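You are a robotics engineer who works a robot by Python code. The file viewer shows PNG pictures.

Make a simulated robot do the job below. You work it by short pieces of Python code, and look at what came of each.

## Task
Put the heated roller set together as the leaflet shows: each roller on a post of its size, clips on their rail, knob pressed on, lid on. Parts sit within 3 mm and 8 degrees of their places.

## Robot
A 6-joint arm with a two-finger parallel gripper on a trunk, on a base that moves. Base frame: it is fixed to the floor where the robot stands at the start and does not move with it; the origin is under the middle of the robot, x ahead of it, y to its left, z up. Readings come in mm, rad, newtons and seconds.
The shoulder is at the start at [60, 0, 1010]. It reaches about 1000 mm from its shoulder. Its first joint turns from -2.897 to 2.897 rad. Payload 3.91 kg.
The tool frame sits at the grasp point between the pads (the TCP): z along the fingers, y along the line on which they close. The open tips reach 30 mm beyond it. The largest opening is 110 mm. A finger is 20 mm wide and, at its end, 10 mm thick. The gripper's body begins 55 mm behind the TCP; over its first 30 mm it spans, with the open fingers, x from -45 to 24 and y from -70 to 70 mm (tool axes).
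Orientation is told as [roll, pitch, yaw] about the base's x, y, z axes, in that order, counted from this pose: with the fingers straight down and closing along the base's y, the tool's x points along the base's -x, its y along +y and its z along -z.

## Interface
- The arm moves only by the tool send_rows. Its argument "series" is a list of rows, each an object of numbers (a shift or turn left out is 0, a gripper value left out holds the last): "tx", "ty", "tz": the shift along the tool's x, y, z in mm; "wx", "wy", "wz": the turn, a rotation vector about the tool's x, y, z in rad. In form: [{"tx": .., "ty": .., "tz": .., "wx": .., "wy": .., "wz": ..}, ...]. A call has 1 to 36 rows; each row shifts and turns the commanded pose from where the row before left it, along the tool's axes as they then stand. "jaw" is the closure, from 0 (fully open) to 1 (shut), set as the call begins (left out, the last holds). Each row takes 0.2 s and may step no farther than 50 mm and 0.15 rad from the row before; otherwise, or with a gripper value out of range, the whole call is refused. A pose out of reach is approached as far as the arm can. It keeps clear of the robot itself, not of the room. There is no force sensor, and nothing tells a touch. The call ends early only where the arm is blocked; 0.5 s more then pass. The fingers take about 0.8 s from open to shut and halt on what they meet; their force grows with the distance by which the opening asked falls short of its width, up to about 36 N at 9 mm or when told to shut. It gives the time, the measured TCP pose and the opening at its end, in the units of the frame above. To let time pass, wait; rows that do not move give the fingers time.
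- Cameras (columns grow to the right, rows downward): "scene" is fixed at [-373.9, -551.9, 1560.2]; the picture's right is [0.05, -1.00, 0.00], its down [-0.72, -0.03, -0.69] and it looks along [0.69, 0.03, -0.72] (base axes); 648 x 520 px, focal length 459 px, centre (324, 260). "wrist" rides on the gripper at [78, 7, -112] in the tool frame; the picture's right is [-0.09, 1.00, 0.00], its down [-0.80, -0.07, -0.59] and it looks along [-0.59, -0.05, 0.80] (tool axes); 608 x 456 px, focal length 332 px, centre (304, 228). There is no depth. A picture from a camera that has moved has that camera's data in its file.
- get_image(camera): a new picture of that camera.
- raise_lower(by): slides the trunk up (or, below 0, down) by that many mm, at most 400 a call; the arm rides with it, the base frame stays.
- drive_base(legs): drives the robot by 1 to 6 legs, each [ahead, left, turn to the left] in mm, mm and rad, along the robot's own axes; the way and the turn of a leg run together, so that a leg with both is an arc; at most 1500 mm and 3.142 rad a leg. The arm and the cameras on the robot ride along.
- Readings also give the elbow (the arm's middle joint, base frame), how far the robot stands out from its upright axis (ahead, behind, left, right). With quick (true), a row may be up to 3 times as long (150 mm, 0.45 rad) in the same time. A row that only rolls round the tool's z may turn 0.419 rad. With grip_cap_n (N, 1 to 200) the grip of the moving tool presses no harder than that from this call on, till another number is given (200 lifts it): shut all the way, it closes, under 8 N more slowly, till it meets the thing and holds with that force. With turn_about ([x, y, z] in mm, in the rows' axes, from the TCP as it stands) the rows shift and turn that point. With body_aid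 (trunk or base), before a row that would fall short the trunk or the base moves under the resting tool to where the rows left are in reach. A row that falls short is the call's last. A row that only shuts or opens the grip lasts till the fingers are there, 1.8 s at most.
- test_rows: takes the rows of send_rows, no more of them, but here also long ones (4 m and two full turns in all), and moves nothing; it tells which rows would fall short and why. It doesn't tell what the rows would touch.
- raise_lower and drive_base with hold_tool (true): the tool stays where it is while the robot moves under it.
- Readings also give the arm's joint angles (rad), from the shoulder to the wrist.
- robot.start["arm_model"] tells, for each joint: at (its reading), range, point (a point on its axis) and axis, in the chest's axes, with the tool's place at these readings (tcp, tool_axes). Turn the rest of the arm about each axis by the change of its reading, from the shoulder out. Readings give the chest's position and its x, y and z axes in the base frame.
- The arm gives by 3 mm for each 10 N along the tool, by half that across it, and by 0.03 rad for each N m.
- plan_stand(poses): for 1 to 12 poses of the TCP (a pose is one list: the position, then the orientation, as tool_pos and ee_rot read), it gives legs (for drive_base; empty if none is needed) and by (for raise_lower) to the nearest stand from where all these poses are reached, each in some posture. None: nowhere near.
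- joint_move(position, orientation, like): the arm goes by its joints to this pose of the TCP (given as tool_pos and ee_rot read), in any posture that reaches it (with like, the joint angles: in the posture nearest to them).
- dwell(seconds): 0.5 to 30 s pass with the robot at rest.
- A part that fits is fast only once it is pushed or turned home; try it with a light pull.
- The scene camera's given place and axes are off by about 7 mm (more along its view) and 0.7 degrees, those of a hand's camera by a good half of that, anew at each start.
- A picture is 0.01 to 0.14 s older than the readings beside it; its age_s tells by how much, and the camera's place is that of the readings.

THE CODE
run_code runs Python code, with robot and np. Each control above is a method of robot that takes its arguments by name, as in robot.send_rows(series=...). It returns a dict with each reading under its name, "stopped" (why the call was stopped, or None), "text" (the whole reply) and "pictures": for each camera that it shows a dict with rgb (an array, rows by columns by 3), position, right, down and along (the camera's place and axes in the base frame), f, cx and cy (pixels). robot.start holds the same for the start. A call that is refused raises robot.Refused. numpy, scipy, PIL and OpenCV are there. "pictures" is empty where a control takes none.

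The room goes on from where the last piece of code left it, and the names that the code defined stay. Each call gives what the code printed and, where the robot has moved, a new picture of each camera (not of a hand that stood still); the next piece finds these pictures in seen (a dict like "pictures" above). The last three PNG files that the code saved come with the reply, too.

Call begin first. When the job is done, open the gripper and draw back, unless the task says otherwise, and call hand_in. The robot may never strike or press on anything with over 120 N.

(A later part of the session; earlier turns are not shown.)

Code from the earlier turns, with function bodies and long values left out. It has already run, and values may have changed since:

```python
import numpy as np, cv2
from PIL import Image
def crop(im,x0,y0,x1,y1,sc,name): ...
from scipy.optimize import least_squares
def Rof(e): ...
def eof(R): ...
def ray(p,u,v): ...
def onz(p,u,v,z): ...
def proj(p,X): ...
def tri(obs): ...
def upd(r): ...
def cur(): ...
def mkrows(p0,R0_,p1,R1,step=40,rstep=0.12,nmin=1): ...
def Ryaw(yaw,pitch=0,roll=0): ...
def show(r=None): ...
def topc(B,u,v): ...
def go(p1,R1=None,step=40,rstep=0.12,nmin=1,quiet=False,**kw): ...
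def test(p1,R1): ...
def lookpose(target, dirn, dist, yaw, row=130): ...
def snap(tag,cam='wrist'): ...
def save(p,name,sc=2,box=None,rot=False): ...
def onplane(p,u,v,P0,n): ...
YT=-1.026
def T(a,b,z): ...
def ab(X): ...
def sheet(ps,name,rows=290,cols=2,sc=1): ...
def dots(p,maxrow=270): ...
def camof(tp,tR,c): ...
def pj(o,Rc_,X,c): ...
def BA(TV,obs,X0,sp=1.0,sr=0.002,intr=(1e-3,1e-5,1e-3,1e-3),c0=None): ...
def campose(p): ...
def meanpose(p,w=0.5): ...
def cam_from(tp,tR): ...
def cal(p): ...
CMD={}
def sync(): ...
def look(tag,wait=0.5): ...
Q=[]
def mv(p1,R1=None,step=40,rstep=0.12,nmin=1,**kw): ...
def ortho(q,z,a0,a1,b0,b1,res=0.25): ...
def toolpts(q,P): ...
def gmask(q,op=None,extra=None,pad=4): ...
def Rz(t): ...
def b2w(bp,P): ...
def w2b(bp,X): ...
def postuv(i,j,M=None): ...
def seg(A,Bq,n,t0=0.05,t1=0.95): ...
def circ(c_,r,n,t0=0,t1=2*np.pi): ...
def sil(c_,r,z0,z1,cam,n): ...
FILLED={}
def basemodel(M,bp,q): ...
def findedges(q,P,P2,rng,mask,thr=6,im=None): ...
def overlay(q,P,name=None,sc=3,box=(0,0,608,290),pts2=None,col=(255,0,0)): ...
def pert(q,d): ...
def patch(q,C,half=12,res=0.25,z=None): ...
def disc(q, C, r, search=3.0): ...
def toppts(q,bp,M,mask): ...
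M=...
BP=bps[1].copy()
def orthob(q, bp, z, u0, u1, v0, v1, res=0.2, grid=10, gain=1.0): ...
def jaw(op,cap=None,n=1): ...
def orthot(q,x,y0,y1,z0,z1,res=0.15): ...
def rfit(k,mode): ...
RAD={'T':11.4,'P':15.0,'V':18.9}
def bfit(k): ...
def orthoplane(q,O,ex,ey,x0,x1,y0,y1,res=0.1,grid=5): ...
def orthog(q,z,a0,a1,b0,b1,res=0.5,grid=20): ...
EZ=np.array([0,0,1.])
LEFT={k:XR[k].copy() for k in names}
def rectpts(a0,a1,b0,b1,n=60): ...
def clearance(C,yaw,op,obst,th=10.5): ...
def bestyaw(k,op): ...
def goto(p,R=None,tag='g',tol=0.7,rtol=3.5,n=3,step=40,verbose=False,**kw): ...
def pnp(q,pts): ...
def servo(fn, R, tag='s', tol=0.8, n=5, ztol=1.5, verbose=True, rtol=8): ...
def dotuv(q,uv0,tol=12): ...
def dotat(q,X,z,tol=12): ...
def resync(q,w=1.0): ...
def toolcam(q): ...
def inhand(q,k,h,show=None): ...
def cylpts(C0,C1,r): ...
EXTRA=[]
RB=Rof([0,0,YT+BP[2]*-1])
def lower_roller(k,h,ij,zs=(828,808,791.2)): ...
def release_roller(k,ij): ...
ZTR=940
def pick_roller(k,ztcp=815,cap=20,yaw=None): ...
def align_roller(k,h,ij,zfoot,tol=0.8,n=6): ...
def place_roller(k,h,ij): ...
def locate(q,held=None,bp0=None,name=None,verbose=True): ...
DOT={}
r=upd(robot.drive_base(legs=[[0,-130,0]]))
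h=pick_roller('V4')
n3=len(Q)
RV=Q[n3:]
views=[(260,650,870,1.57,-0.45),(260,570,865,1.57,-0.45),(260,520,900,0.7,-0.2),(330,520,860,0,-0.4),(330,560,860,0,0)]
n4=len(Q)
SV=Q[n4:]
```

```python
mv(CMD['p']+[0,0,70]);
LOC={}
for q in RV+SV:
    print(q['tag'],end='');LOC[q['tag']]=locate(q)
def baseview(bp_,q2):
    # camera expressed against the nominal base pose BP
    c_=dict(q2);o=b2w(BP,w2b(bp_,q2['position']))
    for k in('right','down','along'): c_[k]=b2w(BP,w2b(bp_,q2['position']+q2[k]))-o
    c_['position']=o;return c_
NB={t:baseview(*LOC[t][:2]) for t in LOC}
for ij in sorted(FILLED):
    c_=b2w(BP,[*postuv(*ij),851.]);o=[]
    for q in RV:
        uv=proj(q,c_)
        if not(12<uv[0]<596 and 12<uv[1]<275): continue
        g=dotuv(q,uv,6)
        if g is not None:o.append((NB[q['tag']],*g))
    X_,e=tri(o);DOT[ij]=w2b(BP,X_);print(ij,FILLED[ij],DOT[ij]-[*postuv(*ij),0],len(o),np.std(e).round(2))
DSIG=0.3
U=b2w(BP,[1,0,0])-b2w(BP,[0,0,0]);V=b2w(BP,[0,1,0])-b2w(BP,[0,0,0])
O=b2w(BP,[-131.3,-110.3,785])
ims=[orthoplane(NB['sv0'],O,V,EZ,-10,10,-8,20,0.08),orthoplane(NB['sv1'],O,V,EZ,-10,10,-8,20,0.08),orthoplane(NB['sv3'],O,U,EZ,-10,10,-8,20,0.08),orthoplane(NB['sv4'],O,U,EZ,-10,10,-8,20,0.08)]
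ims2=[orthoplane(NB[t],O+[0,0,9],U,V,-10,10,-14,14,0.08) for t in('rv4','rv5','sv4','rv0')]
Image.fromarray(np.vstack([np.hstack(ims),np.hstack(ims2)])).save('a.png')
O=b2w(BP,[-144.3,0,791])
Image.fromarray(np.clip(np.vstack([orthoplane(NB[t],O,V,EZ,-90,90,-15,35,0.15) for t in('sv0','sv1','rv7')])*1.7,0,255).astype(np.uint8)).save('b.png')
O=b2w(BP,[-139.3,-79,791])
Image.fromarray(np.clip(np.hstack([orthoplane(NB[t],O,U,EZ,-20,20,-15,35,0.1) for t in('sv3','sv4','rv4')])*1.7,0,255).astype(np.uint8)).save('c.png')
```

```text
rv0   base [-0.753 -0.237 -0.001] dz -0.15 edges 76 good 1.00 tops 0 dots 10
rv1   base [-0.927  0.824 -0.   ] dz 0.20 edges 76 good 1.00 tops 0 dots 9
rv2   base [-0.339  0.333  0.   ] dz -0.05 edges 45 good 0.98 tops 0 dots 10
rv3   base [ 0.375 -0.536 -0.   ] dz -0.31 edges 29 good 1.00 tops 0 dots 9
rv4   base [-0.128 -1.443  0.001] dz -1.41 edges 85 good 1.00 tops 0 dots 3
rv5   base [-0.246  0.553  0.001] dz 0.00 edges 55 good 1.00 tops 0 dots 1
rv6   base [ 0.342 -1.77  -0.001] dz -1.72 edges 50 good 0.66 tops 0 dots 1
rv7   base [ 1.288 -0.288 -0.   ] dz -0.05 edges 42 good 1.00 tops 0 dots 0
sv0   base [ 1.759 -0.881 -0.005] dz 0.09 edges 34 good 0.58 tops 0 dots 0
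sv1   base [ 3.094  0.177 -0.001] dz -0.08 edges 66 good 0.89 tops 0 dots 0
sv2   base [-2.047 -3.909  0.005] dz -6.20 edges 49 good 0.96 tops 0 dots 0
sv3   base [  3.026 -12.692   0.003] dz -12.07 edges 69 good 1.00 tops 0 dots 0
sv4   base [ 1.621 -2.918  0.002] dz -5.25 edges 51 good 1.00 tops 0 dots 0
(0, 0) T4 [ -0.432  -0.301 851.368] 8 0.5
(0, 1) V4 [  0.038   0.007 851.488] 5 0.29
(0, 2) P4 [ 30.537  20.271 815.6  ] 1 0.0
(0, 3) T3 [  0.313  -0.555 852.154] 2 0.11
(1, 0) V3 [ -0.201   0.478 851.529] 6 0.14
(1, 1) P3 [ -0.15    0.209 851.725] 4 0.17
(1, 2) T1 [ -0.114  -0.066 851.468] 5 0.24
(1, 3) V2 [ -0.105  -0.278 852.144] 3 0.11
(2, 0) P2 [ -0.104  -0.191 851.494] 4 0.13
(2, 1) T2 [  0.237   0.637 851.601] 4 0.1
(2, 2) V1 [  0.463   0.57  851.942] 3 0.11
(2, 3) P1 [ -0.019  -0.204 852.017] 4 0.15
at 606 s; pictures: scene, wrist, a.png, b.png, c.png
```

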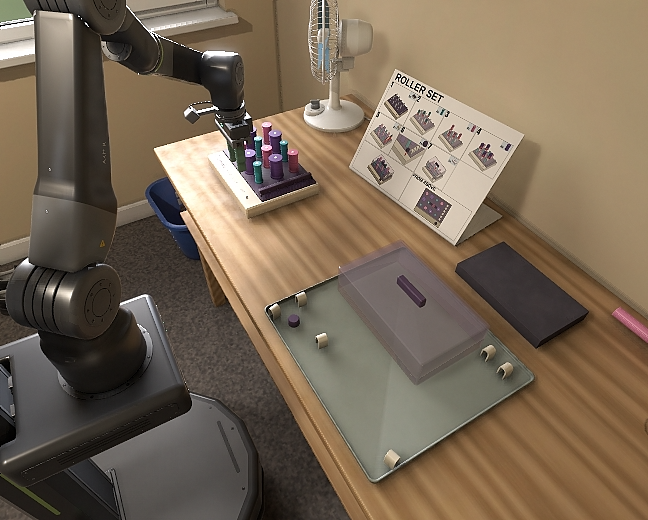

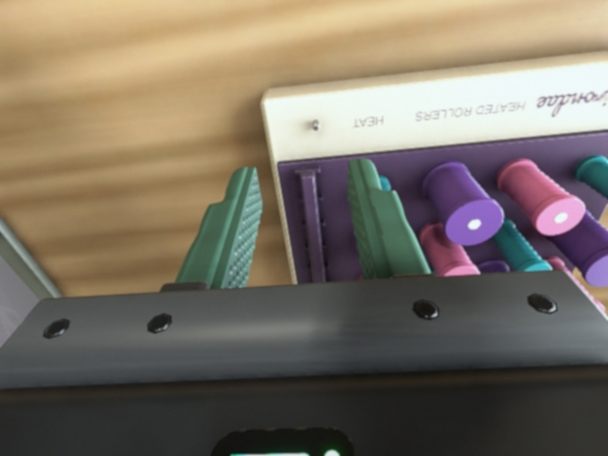

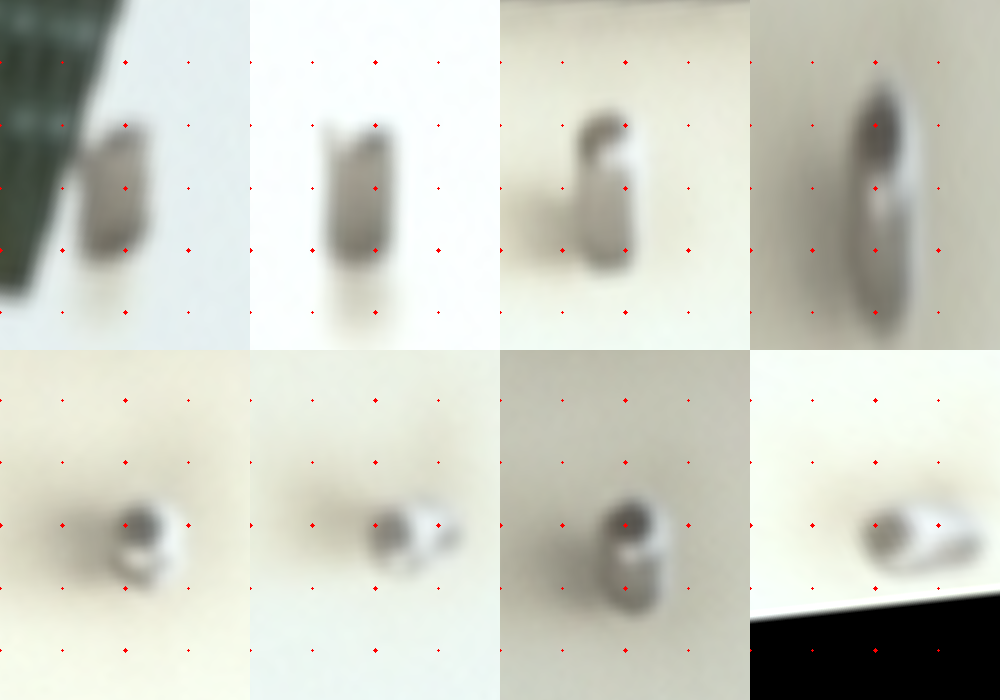

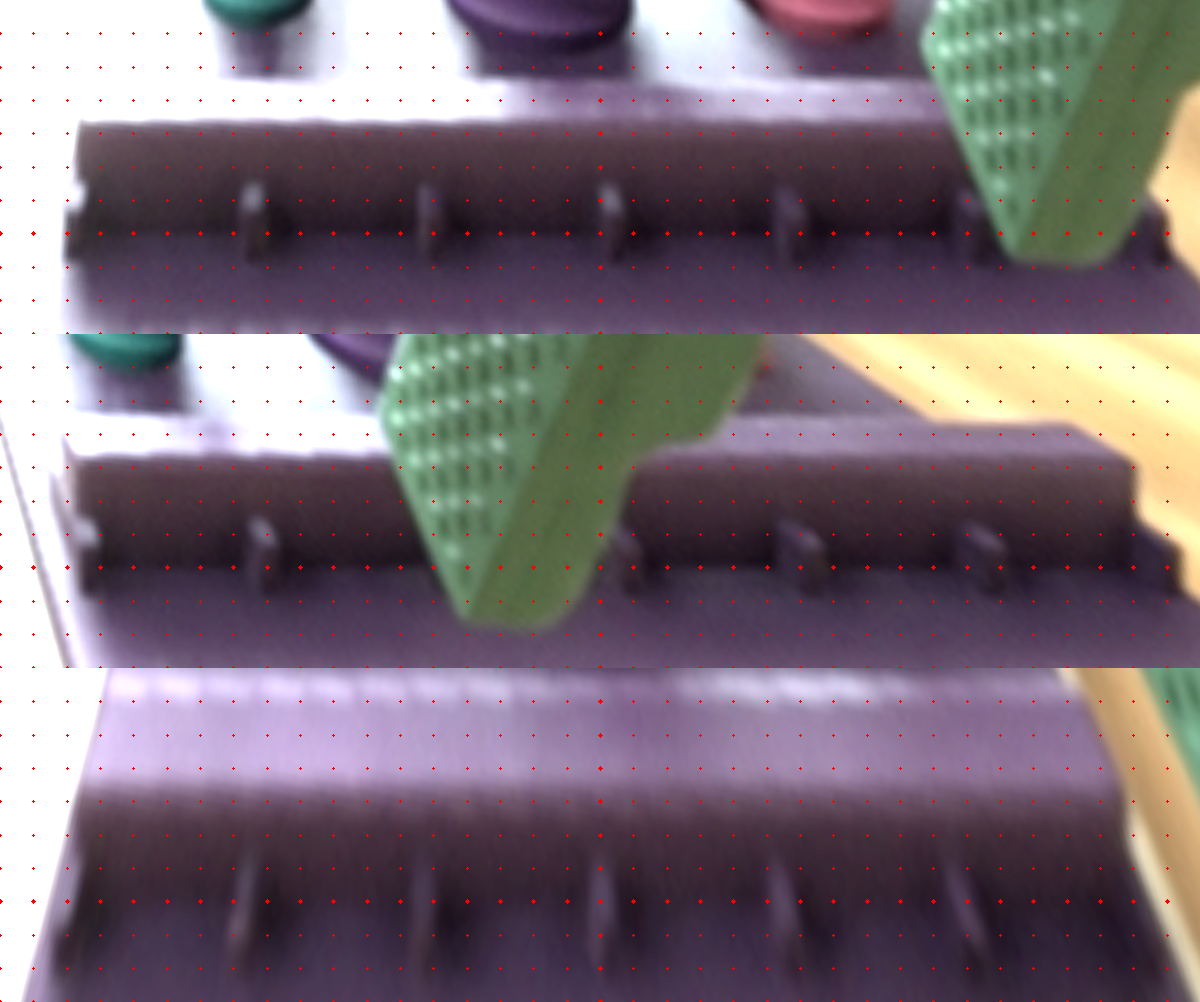

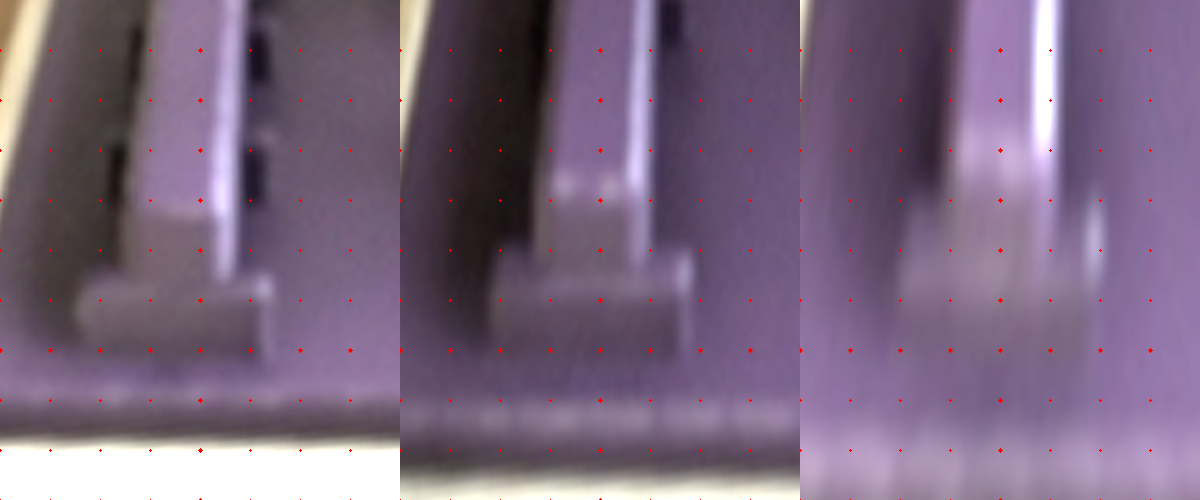

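```python
DOT.pop((0,2));jaw(110)
mv(T(200,540,ZTR),Rof([0,0,YT]))
n5=len(Q)
views=[(-40,530,880,0,0),(-50,520,880,0.9,0),(-90,520,880,-1.4,0),(-140,530,860,0,0),(-400,520,860,-1.2,0),(-390,530,860,0,0)]
for i,(a,b,z,y,pi_) in enumerate(views):
    P=T(a,b,z);R=Rof([0,pi_,YT+y]);t=test(P,R)
    if 'every row' not in t: print(i,t);continue
    if i==0: mv(T(a,b,920),R)
    mv(P,R);q=look('c%d'%i)
mv(T(-380,600,900),Rof([0,0,YT]));jaw(60)
views=[(-360,800,890,0,0),(-365,815,890,1.2,0),(-350,800,890,-1.0,0)]
for i,(a,b,z,y,pi_) in enumerate(views):
    P=T(a,b,z);R=Rof([0,pi_,YT+y]);t=test(P,R)
    if 'every row' not in t: print(i,t);continue
    mv(P,R);q=look('c%d'%(i+6))
KV=Q[n5:];sheet(KV,'a.png')
Image.fromarray(np.hstack([orthog(KV[0],780,-170,10,450,590,0.3,10),orthog(KV[6],780,-430,-280,730,870,0.3,10)])).save('b.png')
```

```text
at 643 s; pictures: scene, wrist, a.png, b.png
```

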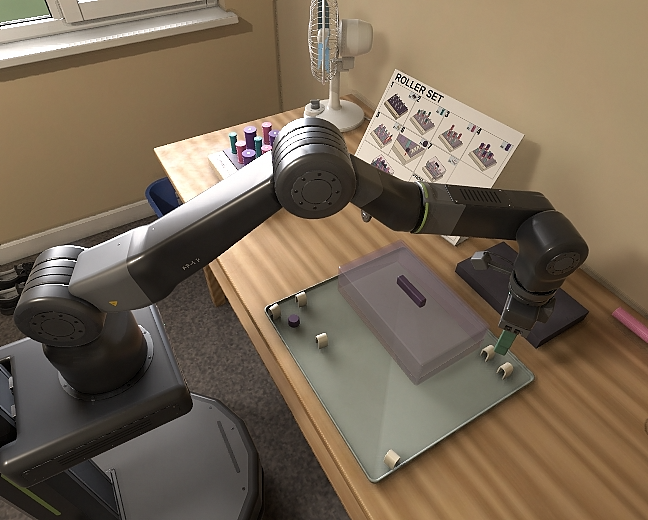

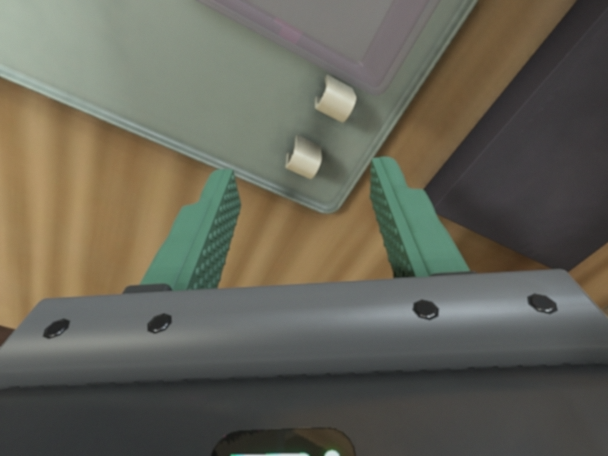

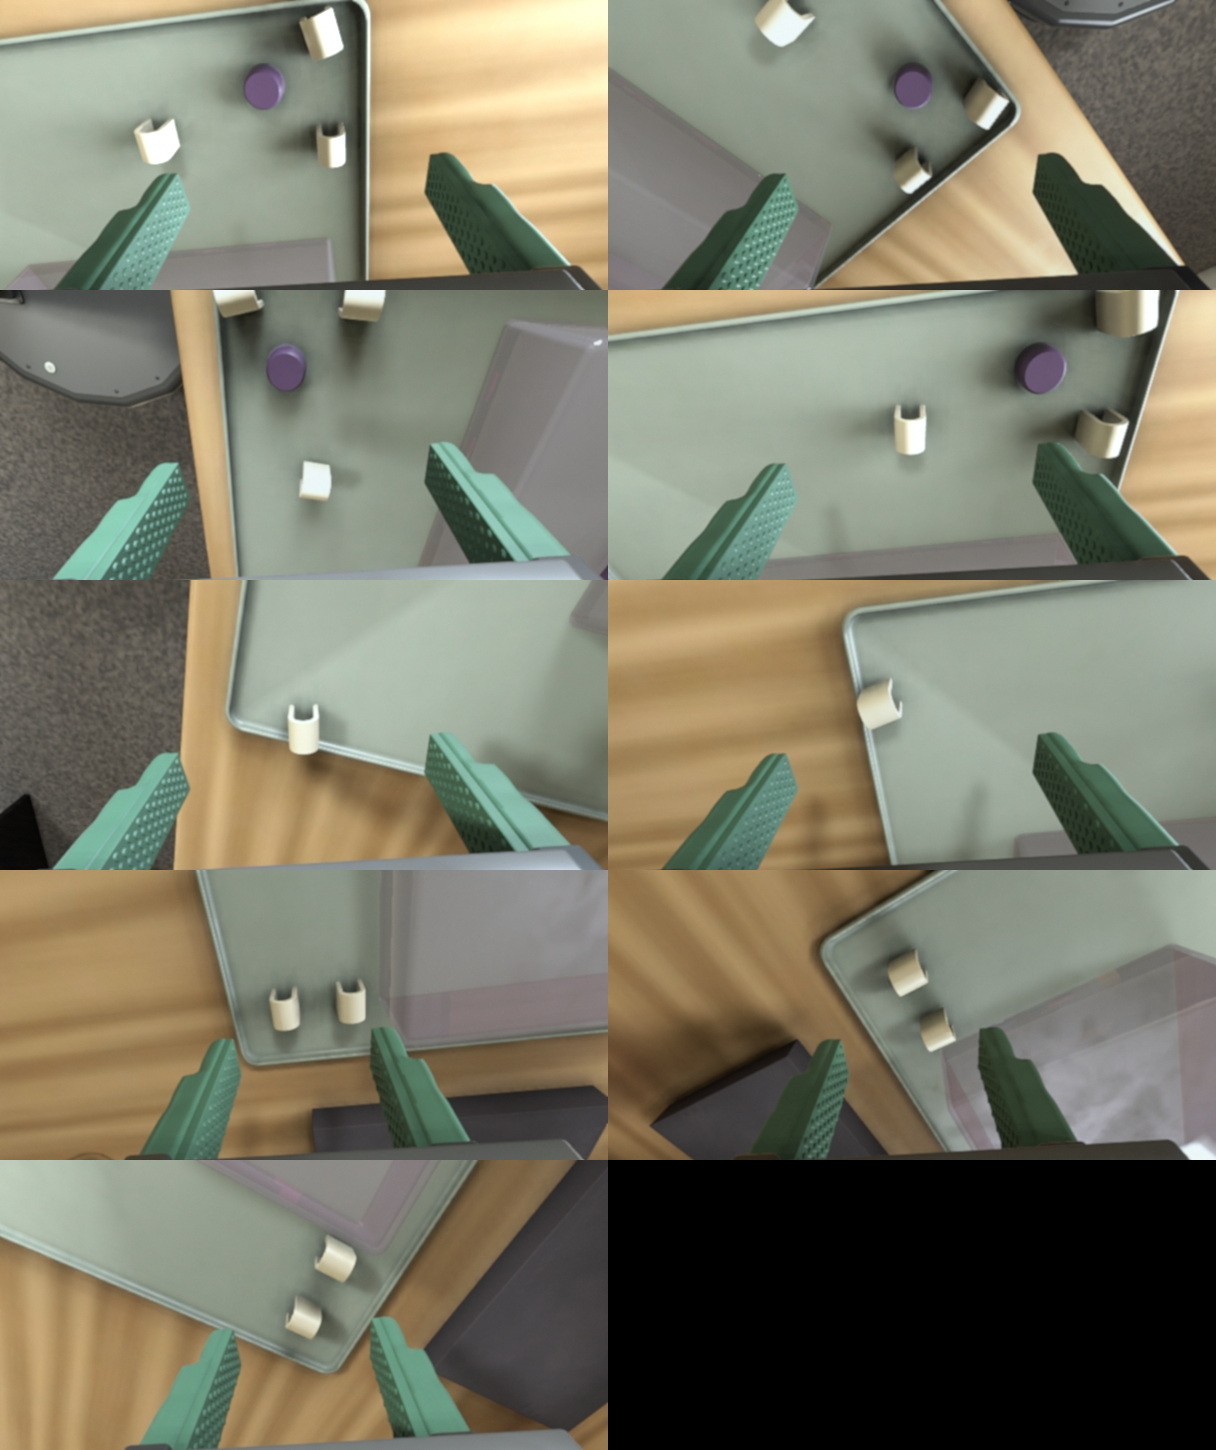

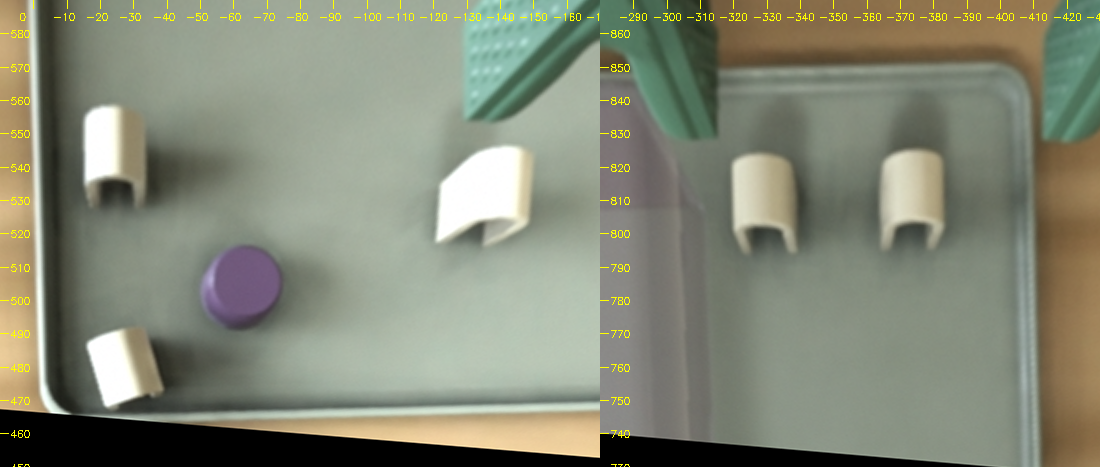

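```python
from scipy.spatial import ConvexHull
CM=np.array([9.3,21.5,29.5,753.5]) # half width, length, height, floor z
def clipverts(cm):
    hw,L,Hh=cm[:3];t=np.linspace(0,np.pi,13)
    prof=np.vstack([[hw,0],np.c_[hw*np.cos(t),Hh-hw+hw*np.sin(t)],[-hw,0]])
    return np.vstack([np.c_[np.full(len(prof),s_*L/2),prof] for s_ in(-1,1)])
def clipworld(cp,P,z0):
    # cp: a,b,yaw rel. table ; clip x along its axis
    R=Rz(YT+cp[2]);return T(cp[0],cp[1],z0)+P@R.T
def hullsamples(q,Vw,skip):
    uv=proj(q,Vw);h=ConvexHull(uv).vertices;S=[]
    for i,j in zip(h,np.roll(h,-1)):
        if skip(i,j): continue
        L=np.linalg.norm(uv[i]-uv[j]);n=max(1,int(L/2.5))
        for t in (np.arange(n)+.5)/n:
            if L>8 and min(t,1-t)*L<2: continue
            S.append((i,j,t))
    S=np.array(S);return S[:,0].astype(int),S[:,1].astype(int),S[:,2:]
def clipskip(i,j): return {i,j} in({0,14},{15,29})
def fitclips(views,cps,cm,fitdim=False,rngs=(5,3,2)):
    cps=np.array(cps,float);cm=cm.copy()
    for rng in rngs:
        D=[]
        for q in views:
            m=gmask(q)
            for k,cp in enumerate(cps):
                Vw=clipworld(cp,clipverts(cm),cm[3]);uv=proj(q,Vw)
                if ((Vw-q['position'])@q['along']).min()<30 or uv[:,0].min()<3 or uv[:,0].max()>605 or uv[:,1].min()<3 or uv[:,1].max()>275: continue
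                i,j,t=hullsamples(q,Vw,clipskip);P=Vw[i]*(1-t)+Vw[j]*t
                tg,n,ok=findedges(q,P,P+(Vw[j]-Vw[i])*0.05,rng,m,thr=10)
                if ok.sum()>10:D.append((q,k,i[ok],j[ok],t[ok],tg[ok],n[ok]))
        def res(x):
            c_=x[:4] if fitdim else cm;out=[]
            for q,k,i,j,t,tg,n in D:
                Vw=clipworld(x[4+3*k:7+3*k],clipverts(c_),c_[3]);out.append(((proj(q,Vw[i]*(1-t)+Vw[j]*t)-tg)*n).sum(1)/0.7)
            return np.concatenate(out+[(x[:4]-cm)/3,(x[4:]-cps.ravel())/30])
        so=least_squares(res,np.r_[cm,cps.ravel()],loss='cauchy',x_scale='jac')
        cps=so.x[4:].reshape(-1,3)
        if fitdim: cm=so.x[:4]
    return cps,cm,np.median(np.abs(so.fun))*0.7,D
cps0=[(-137,535,0),(-24.5,547,0),(-26,481,0.3),(-410,525,-1.24),(-373,814,0),(-329,813,0)]
cps,cm,e,D=fitclips(KV,cps0,CM,False);cps,cm,e,D=fitclips(KV,cps,CM,True,(3,2,2));print(cps,cm,e)
ims=[]
for q,k,i,j,t,tg,n in D[:20]:
    Vw=clipworld(cps[k],clipverts(cm),cm[3]);c_=proj(q,Vw).mean(0).astype(int);c_=np.clip(c_,[30,30],[578,420])
    ims.append(overlay(q,Vw[i]*(1-t)+Vw[j]*t,sc=4,box=(c_[0]-30,c_[1]-30,c_[0]+30,c_[1]+30)))
while len(ims)%5: ims.append(ims[0]*0)
Image.fromarray(np.vstack([np.hstack(ims[i:i+5]) for i in range(0,len(ims),5)])).save('a.png')
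# tray rim height
print(ab(tri([(KV[0],366,12),(KV[1],1020-608,108)])[0]))
Image.fromarray(np.vstack([np.hstack([orthog(q,z,-60,20,450,570,0.25,10) for q in (KV[0],KV[1],KV[3])]) for z in (760,768)])).save('b.png')
```

```text
[[-140.821  534.145   -0.092]
 [ -23.821  546.378   -0.008]
 [ -27.356  480.851    0.295]
 [-407.212  523.817   -1.261]
 [-375.238  814.556   -0.022]
 [-328.564  813.279    0.037]] [  9.187  19.975  28.608 755.372] 0.35303039784572215
[ -0.674 469.825 748.019]
at 643 s; pictures: a.png, b.png
```

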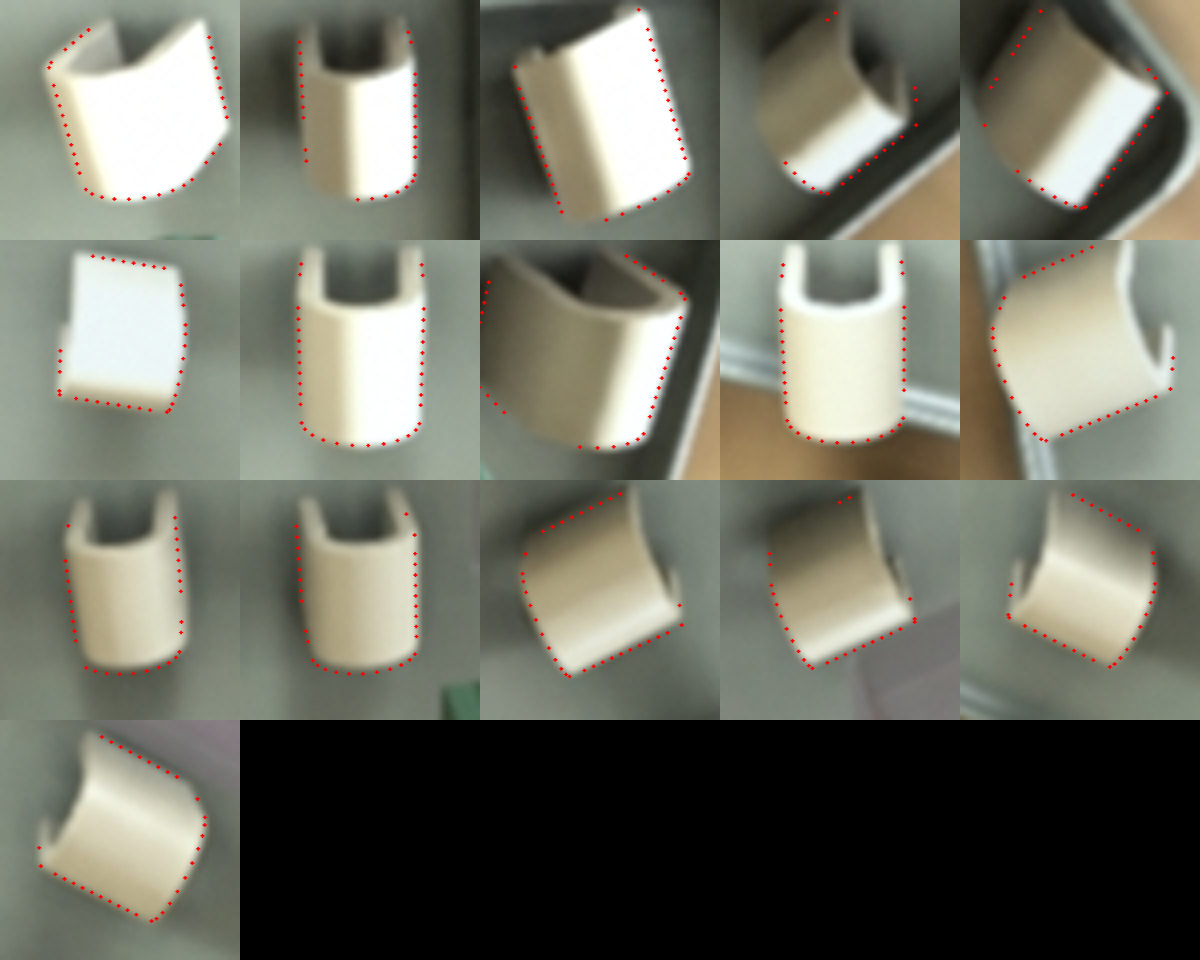

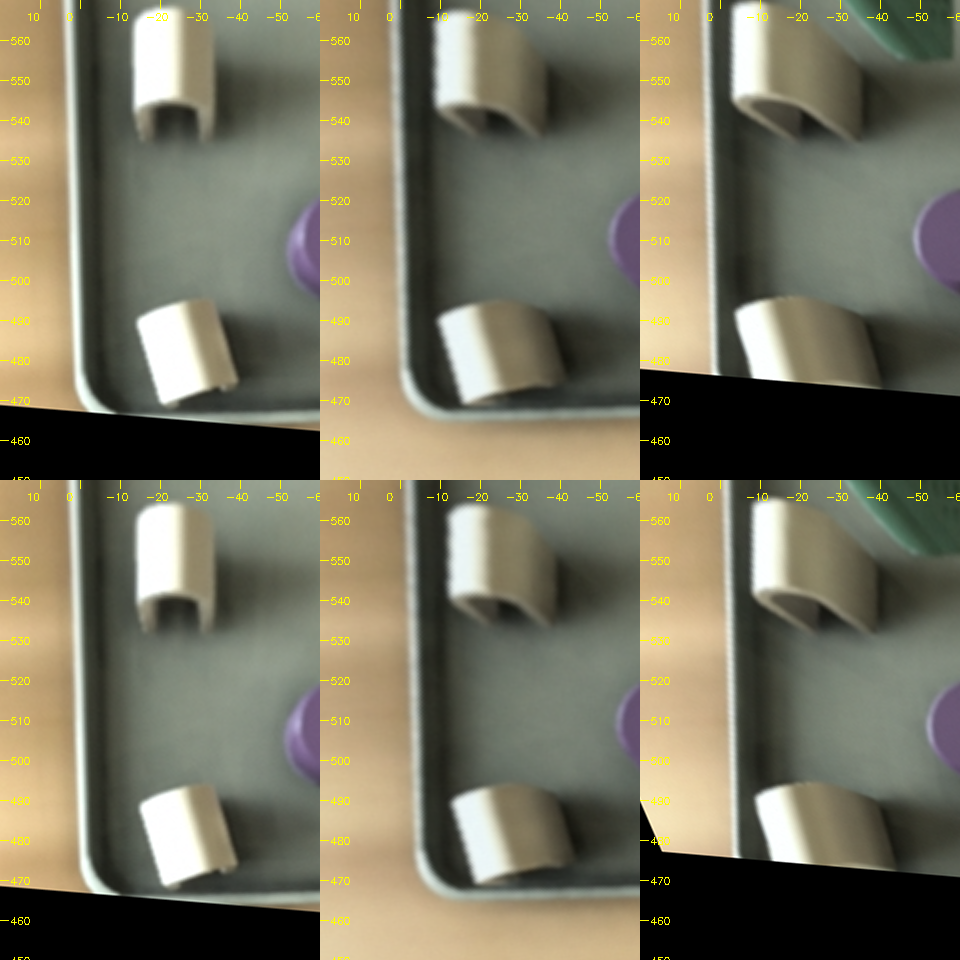

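```python
CM=np.array([9.2,20.0,30.2,753.7]);CL={i:cps[i].copy() for i in range(6)}
def irls(fun,x0,nprior,it=4,c=1.0):
    x=x0.copy()
    for _ in range(it):
        r=fun(x);w=1/np.sqrt(1+(r/c)**2);w[len(r)-nprior:]=1
        x=least_squares(lambda y:fun(y)*w,x,x_scale='jac',max_nfev=3).x
    return x
def locate(q,held=None,bp0=None,name=None,verbose=True):
    bp=(BP if bp0 is None else bp0).copy()
    ex=[] if held is None else [toolpts(q,held)]
    m0=gmask(q,extra=ex,pad=3)
    for (i,j),k in FILLED.items():
        ex.append(b2w(bp,cylpts([*postuv(i,j),791],[*postuv(i,j),852],RAD[k[0]]+1)))
    ex+=[b2w(bp,E) for E in EXTRA]
    m=gmask(q,extra=ex,pad=3);x=np.r_[bp,0,0,0]
    def qq(x): return pert(q,np.r_[0,0,x[3],x[4],x[5],0])
    Db=[];Du=[]
    for ij in DOT:
        c_=DOT[ij];uv=proj(q,b2w(bp,c_))
        if not(12<uv[0]<596 and 12<uv[1]<275) or m0[int(uv[1])-7:int(uv[1])+8,int(uv[0])-7:int(uv[0])+8].any(): continue
        g=dotuv(q,uv,8)
        if g is not None: Db.append(c_);Du.append(g)
    Db=np.array(Db).reshape(-1,3);Du=np.array(Du).reshape(-1,2)
    for rng in (4,2):
        P,P2,lab=basemodel(M,x[:3],qq(x));tg,n,ok=findedges(qq(x),P,P2,rng,m,thr=12);ok&=lab!='top'
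        Pb=w2b(x[:3],P);sg=np.where(np.char.startswith(lab,'w'),4.0,1.2)
        def res(y):
            q3=qq(y)
            return np.r_[(((proj(q3,b2w(y[:3],Pb))-tg)*n).sum(1)/sg)[ok],((proj(q3,b2w(y[:3],Db))-Du)/DSIG).ravel(),(y[:2]-bp[:2])/2,(y[2]-bp[2])/0.002,y[3]/0.4,y[4:]/0.0008]
        x=irls(res,x,6,c=1.5)
    uv=proj(qq(x),P)
    vis=(~m[np.clip(uv[:,1].astype(int),0,455),np.clip(uv[:,0].astype(int),0,607)])&(np.abs(uv-[304,145])<[300,141]).all(1)&(lab!='top')
    e=res(x)[:ok.sum()]*sg[ok];frac=(np.abs(e)<1.3).sum()/max(vis.sum(),1)
    if verbose: print('   base',x[:3]-BP,'dz %.2f'%x[3],'edges',ok.sum(),'good %.2f'%frac,'dots',len(Db),{str(l):round(float(np.median(e[lab[ok]==l])),1) for l in set(lab[ok])})
    if name: overlay(qq(x),b2w(x[:3],Pb)[vis],name,2)
    return x[:3],qq(x),frac
for q in RV+SV: print(q['tag'],end='');LOC[q['tag']]=locate(q)
def clip_rel(q,cp):
    c_,_,e,D=fitclips([q],[cp],CM,False,(4,2));return c_[0],e
def pick_clip(i,ztcp=795,op=28,cap=15,dyaw=0,close=True):
    cp=CL[i];R=Rof([0,0,YT+cp[2]+dyaw])
    if np.linalg.norm((CMD['p']-T(cp[0],cp[1],0))[:2])>15:
        if CMD['p'][2]<900: mv([*CMD['p'][:2],905])
        mv(T(cp[0],cp[1],905),R,jaw=1-op/110)
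    mv(T(cp[0],cp[1],835),R,jaw=1-op/110)
    q=look('c');c_,e=clip_rel(q,cp);print('clip',i,c_-cp,'fit',round(e,2));assert np.linalg.norm(c_[:2]-cp[:2])<3
    cp=np.r_[(c_[:2]+cp[:2])/2,cp[2]];resync(q);mv(T(cp[0],cp[1],820),R)
    q=servo(lambda q:T(cp[0],cp[1],820),R,tol=1.2,ztol=2,n=3,verbose=False,rtol=15);resync(q)
    mv(T(cp[0],cp[1],ztcp),R,step=9)
    q=servo(lambda q:T(cp[0],cp[1],ztcp),R,tol=1.0,ztol=1.2,n=3,verbose=False,rtol=15)
    h=(T(cp[0],cp[1],753.7)-q['tp'])@q['tR'];print('  clip bottom centre in tool',h)
    if close:
        jaw(0,cap=cap);q=look('grip');print('  open',q['open'])
    return h
hc=pick_clip(0)
q1=Q[-2];q2=Q[-1];mv(CMD['p']+[0,0,25],step=10);q3=look('lift')
def clipheld(h): return h+clipverts(CM)*[1,1,-1]
Image.fromarray(np.hstack([overlay(toolcam(x),clipheld(hc),sc=6,box=(270,130,340,230)) for x in (q1,q2,q3)])).save('a.png')
```

```text
rv0   base [-0.724 -0.108 -0.   ] dz -0.14 edges 76 good 1.00 dots 10 {'wr': -0.4, 'deckf': 0.2, 'deckr': 0.3, 'deckb': 0.4, 'deckl': -0.4}
rv1   base [-0.813  0.653 -0.   ] dz 0.11 edges 76 good 1.00 dots 9 {'wr': 0.1, 'deckf': -0.1, 'deckr': 0.2, 'deckb': 0.1, 'wf': -0.5, 'deckl': -0.2}
rv2   base [-0.406  0.248  0.   ] dz -0.10 edges 45 good 0.98 dots 10 {'deckl': -0.4, 'deckf': -0.0, 'deckb': 0.1, 'wf': -0.4}
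rv3   base [ 0.462 -0.524  0.001] dz -0.26 edges 29 good 1.00 dots 9 {'deckl': -0.7, 'deckb': 0.5, 'deckr': -0.1}
rv4   base [-0.063 -1.133 -0.   ] dz -0.63 edges 86 good 1.00 dots 2 {'deckr': -0.4, 'wr': 0.6, 'deckf': 0.1, 'wf': 1.0}
rv5   base [0.043 0.678 0.001] dz -0.24 edges 55 good 1.00 dots 1 {'wr': 0.0, 'deckf': 0.2, 'deckr': -0.2, 'deckb': 0.2, 'wf': 0.2}
rv6   base [ 0.607 -0.562 -0.001] dz -0.13 edges 49 good 0.50 dots 1 {'wr': 0.2, 'deckf': -0.2, 'wf': 1.9}
rv7   base [ 1.042 -0.295 -0.   ] dz -0.08 edges 42 good 1.00 dots 0 {'wr': 0.3, 'deckf': 0.1, 'deckb': -0.1, 'wf': -0.4}
sv0   base [ 0.917 -0.431 -0.   ] dz -0.03 edges 34 good 0.59 dots 0 {'wr': 0.3, 'deckf': 0.1, 'wf': -1.2}
sv1   base [ 2.348  0.228 -0.   ] dz -0.14 edges 66 good 0.89 dots 0 {'wr': 0.7, 'deckf': -0.0, 'deckb': 0.2, 'wf': -0.0}
sv2   base [1.125 0.907 0.   ] dz -0.05 edges 40 good 0.76 dots 0 {'wr': 0.3, 'deckf': -0.0, 'wf': 2.3}
sv3   base [0.021 2.817 0.   ] dz -0.18 edges 58 good 0.72 dots 0 {'deckr': -0.1, 'wr': 1.1, 'deckf': -0.1, 'wf': 2.2}
sv4   base [0.432 0.379 0.   ] dz -0.04 edges 39 good 0.59 dots 0 {'deckr': -0.1, 'wr': 1.5, 'deckf': -0.1, 'wf': 1.6}
clip 0 [0.557 1.18  0.005] fit 0.13
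  clip bottom centre in tool [ 0.185  0.433 41.538]
  open 17.6
at 655 s; pictures: scene, wrist, a.png
```

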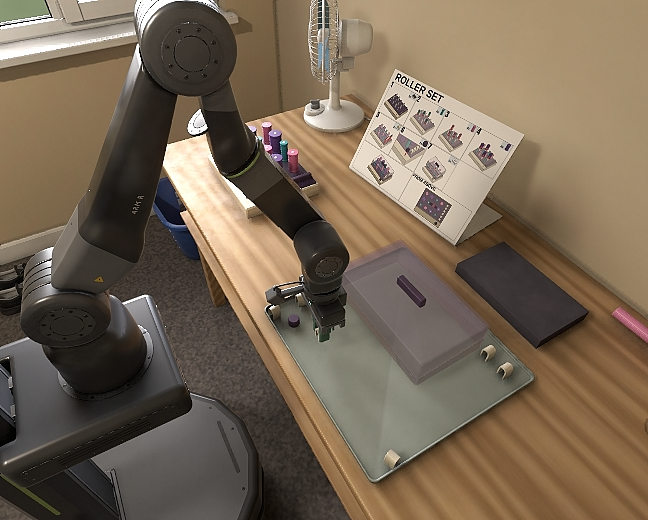

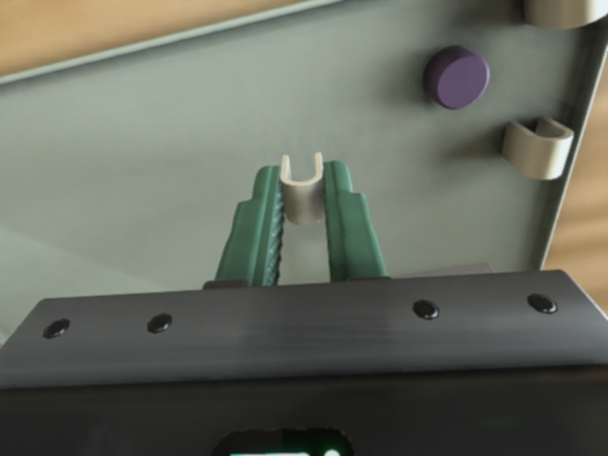

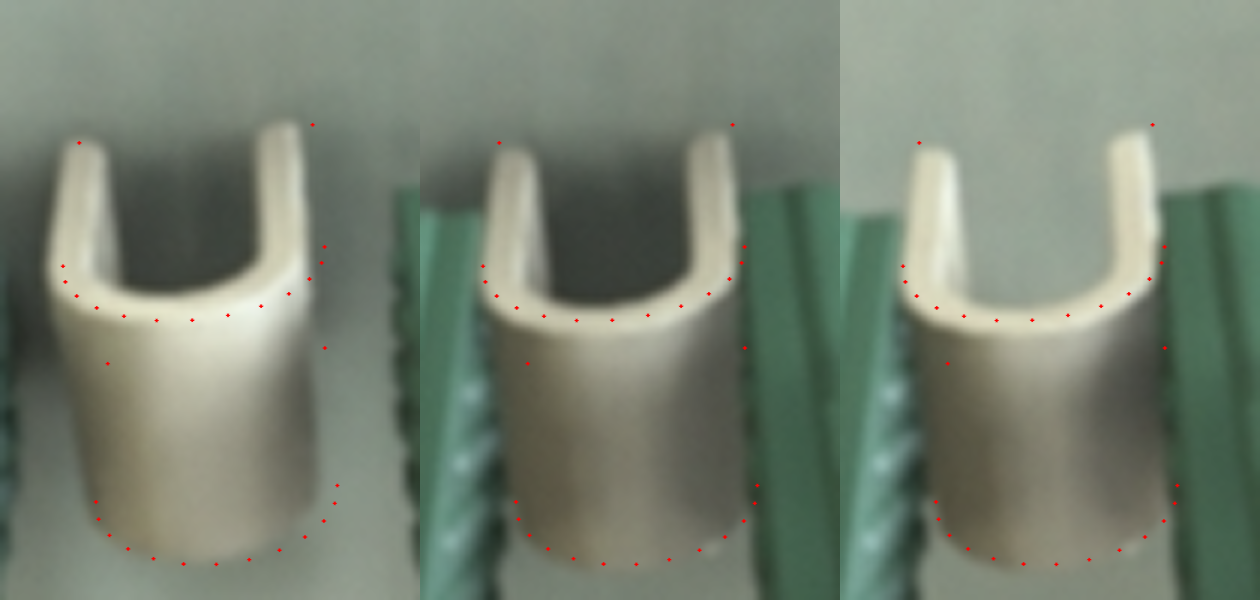

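```python
def clip_inhand(q,h):
    t=toolcam(q);h=np.array([h[0],0.1,h[2]]);th=np.linspace(0.35,np.pi-0.35,11)
    out=[]
    for (x_,r_) in ((10,6.0),(-10,9.2)):
        hh=h.copy()
        for rng in (4,2):
            P=hh+np.c_[np.full(11,x_),r_*np.cos(th),-(21+r_*np.sin(th))];Tn=np.c_[0*th,-np.sin(th),-np.cos(th)]
            tg,n,ok=findedges(t,P,P+Tn,rng,None,thr=5)
            if ok.sum()<5: hh[0]=np.nan;break
            J=((proj(t,P+[1,0,0])-proj(t,P))*n).sum(1);hh[0]+=np.median((((tg-proj(t,P))*n).sum(1)/J)[ok])
        out.append(hh[0])
    return out
for x in (q1,q2,q3): print(clip_inhand(x,hc))
RU=-139.5;SLOT=[65.5,39.3,13.1,-13.1,-39.2,-65.4]
def railmodel():
    P=[seg([RU+s_*5,-79,807],[RU+s_*5,79,807],50,0,1)[0] for s_ in(-1,1)]
    for v in np.arange(-3,4)*26.17:
        P+= [np.array([[RU+s_*w,v,797] for s_ in(-1,1) for w in(7.5,9.5)])]
    return np.vstack(P)
hc=np.array([np.nanmean(clip_inhand(q3,hc)),0.1,hc[2]])
mv([*CMD['p'][:2],930])
def cliptarget(bp_,s_,z): return b2w(bp_,[RU,SLOT[s_],z])
P=cliptarget(BP,0,0)-RB@[hc[0],hc[1],0]
mv([*P[:2],930],RB);mv([*P[:2],870],RB)
q=look('h');bp_,q2,fr=locate(q,clipheld(hc));print(w2b(bp_,toolpts(q2,hc))-[RU,SLOT[0],0],clip_inhand(q,hc))
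overlay(q2,b2w(bp_,railmodel()),'a.png',5,(200,0,420,240))
```

```text
[np.float64(0.4206791603336474), np.float64(0.7132014189922329)]
[np.float64(-0.6090371525532121), np.float64(-0.41388819674392185)]
[np.float64(-0.7866207408152771), np.float64(-0.38719054106010453)]
   base [ 0.111 -0.756 -0.001] dz -0.83 edges 16 good 1.00 dots 2 {'deckb': 0.2, 'deckr': -0.6}
[ -1.277  -0.386 830.612] [np.float64(-0.6513106144953333), np.float64(-0.27832598067574765)]
at 661 s; pictures: scene, wrist, a.png
```

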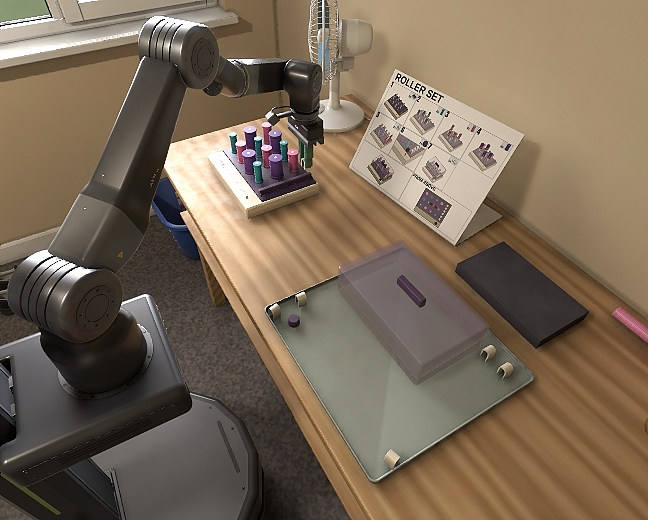

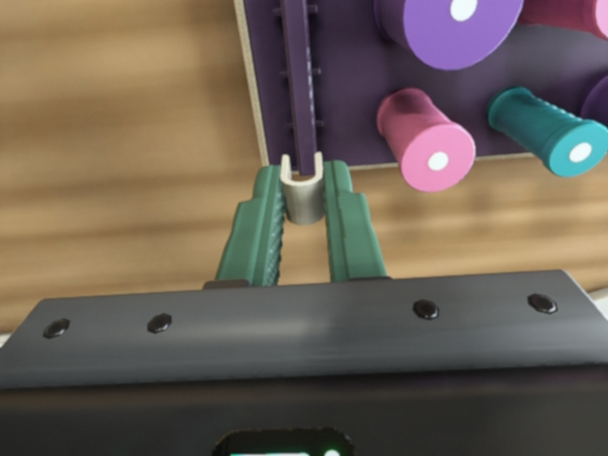

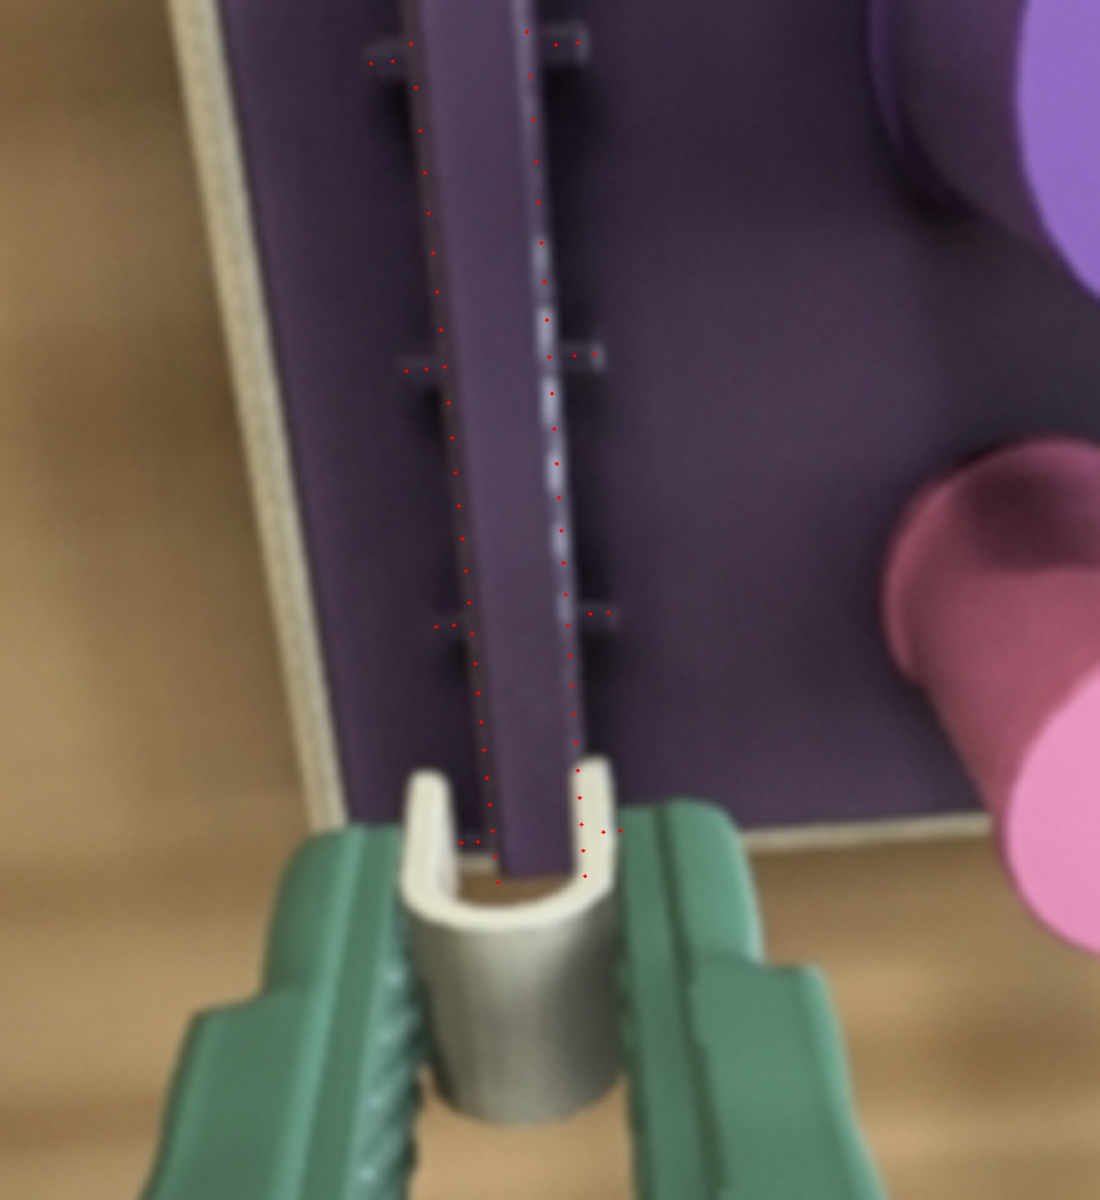

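```python
RU=-139.3
def clip_state(q,hc,s_):
    bp_,q2,fr=locate(q,clipheld(hc),verbose=False)
    assert fr>0.45 and np.linalg.norm(bp_[:2]-BP[:2])<3,'base not where expected'
    return w2b(bp_,toolpts(q2,hc))-[RU,SLOT[s_],0],bp_,q2
def clip_move(q,e,z,step=6,keep=0.0):
    d=-(e[0]*U+e[1]*V);d[2]=z-e[2];resync(q);mv(q['tp']+d,RB,step=step)
def align_clip(hc,s_,z=810.5,n=7):
    for i in range(n):
        q=look('ca');e,bp_,q2=clip_state(q,hc,s_);print('  clip err',e,'base',bp_-BP,'rot',q['err'][3:])
        if abs(e[0])<0.55 and abs(e[1])<1.0 and abs(e[2]-z)<1.5: break
        clip_move(q,e,z,step=15)
    return q,e
def lower_clip(q,e,hc,s_,zs=(802,791.2)):
    x0=np.nanmean(clip_inhand(q,hc))
    for z in zs:
        clip_move(q,e,z,step=3);q=look('cl');e,bp_,q2=clip_state(q,hc,s_);x1=clip_inhand(q,hc)
        print('  z',z,'clip err',e,'base',bp_-BP,'in hand',np.array(x1)-x0,'open',q['open'])
        assert np.abs(np.array(x1)-x0).min()<0.9,'clip moved in the hand'
    return q,e
q,e=align_clip(hc,0);qa=q
q,e=lower_clip(q,e,hc,0,(802,))
Image.fromarray(np.hstack([overlay(x,None,sc=6,box=(255,100,355,240)) for x in (qa,q)])).save('a.png')
```

```text
clip err [ -1.44   -0.402 830.607] base [ 0.139 -0.763 -0.001] rot [4.224 0.145 0.007]
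  clip err [  0.694  -0.51  809.976] base [-0.478 -0.741 -0.001] rot [ 2.973 -0.75   0.193]
  clip err [ -0.236  -0.059 810.976] base [ 0.249 -0.42  -0.001] rot [3.597 0.017 0.942]
  z 802 clip err [  1.132   0.167 801.98 ] base [ 0.329  0.111 -0.   ] in hand [-0.145  0.152] open 17.6
at 666 s; pictures: scene, wrist, a.png
```

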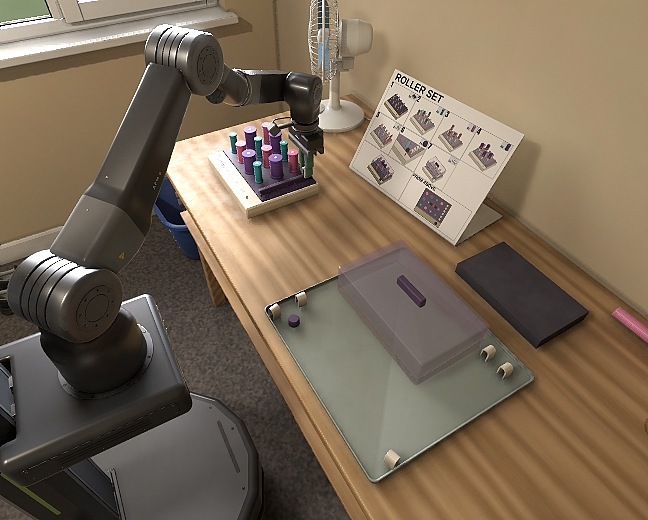

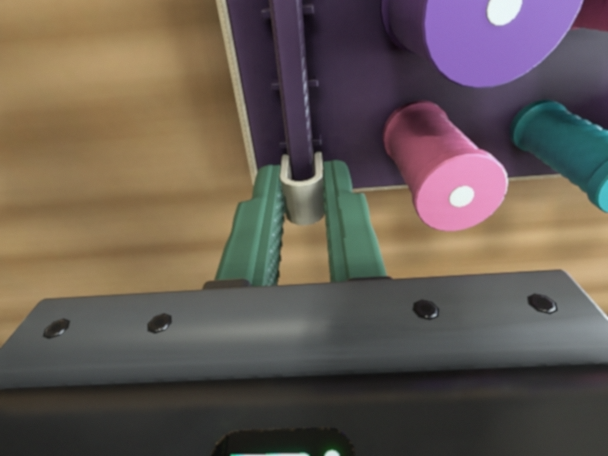

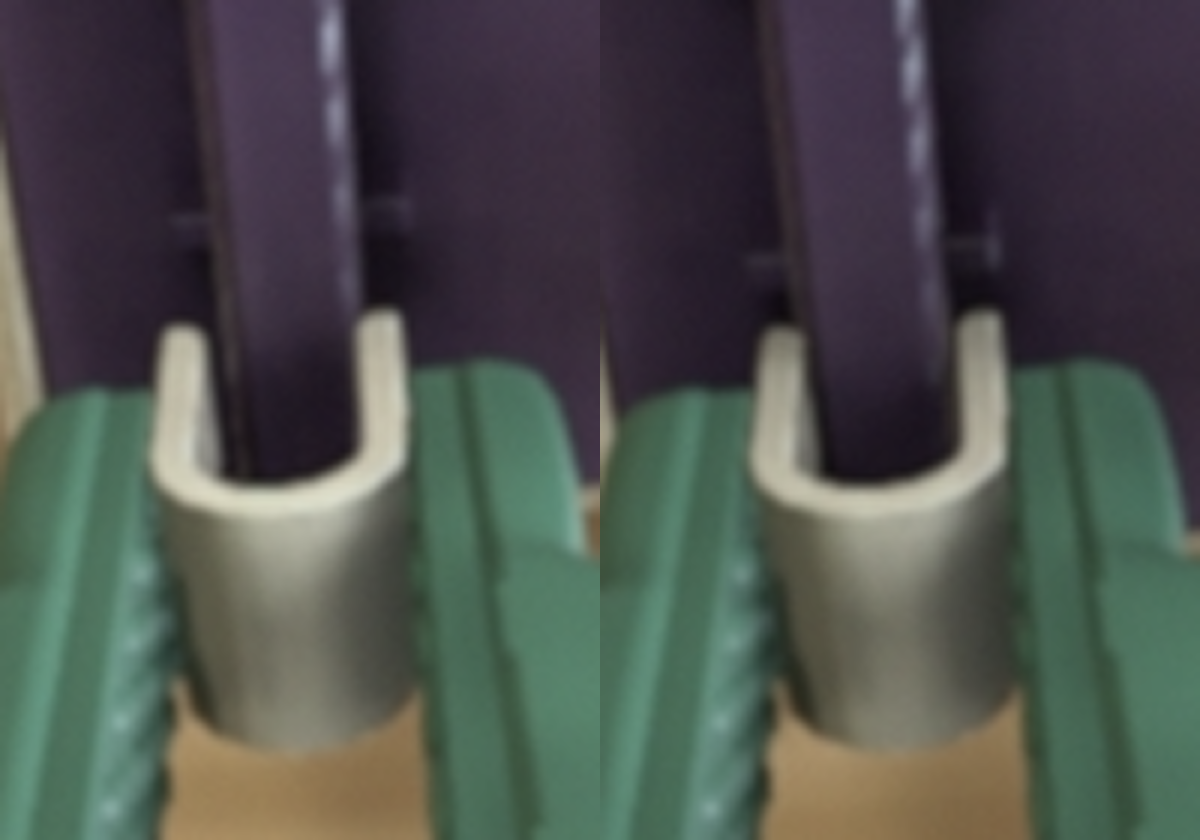

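```python
q,e=lower_clip(q,e,hc,0,(791.0,))
def release_clip(s_):
    jaw(25);q=look('rel');mv(CMD['p']+[0,0,40],step=10)
    EXTRA.append(np.array([RU,SLOT[s_],791])+clipverts(CM)[:,[1,0,2]]*1.08)
    q=look('after');bp_,q2,fr=locate(q,verbose=False)
    cm=CM.copy();cm[3]=791;c0=np.r_[ab(b2w(bp_,[RU,SLOT[s_],0]))[:2],-bp_[2]]
    overlay(q2,clipworld(c0,clipverts(cm),791),'clip%d.png'%s_,6,(240,60,370,200))
    return q
release_clip(0);
```

```text
z 791.0 clip err [  0.767   0.16  791.165] base [-0.563  0.002 -0.   ] in hand [-0.112  0.121] open 17.6
at 670 s; pictures: scene, wrist, clip0.png
```

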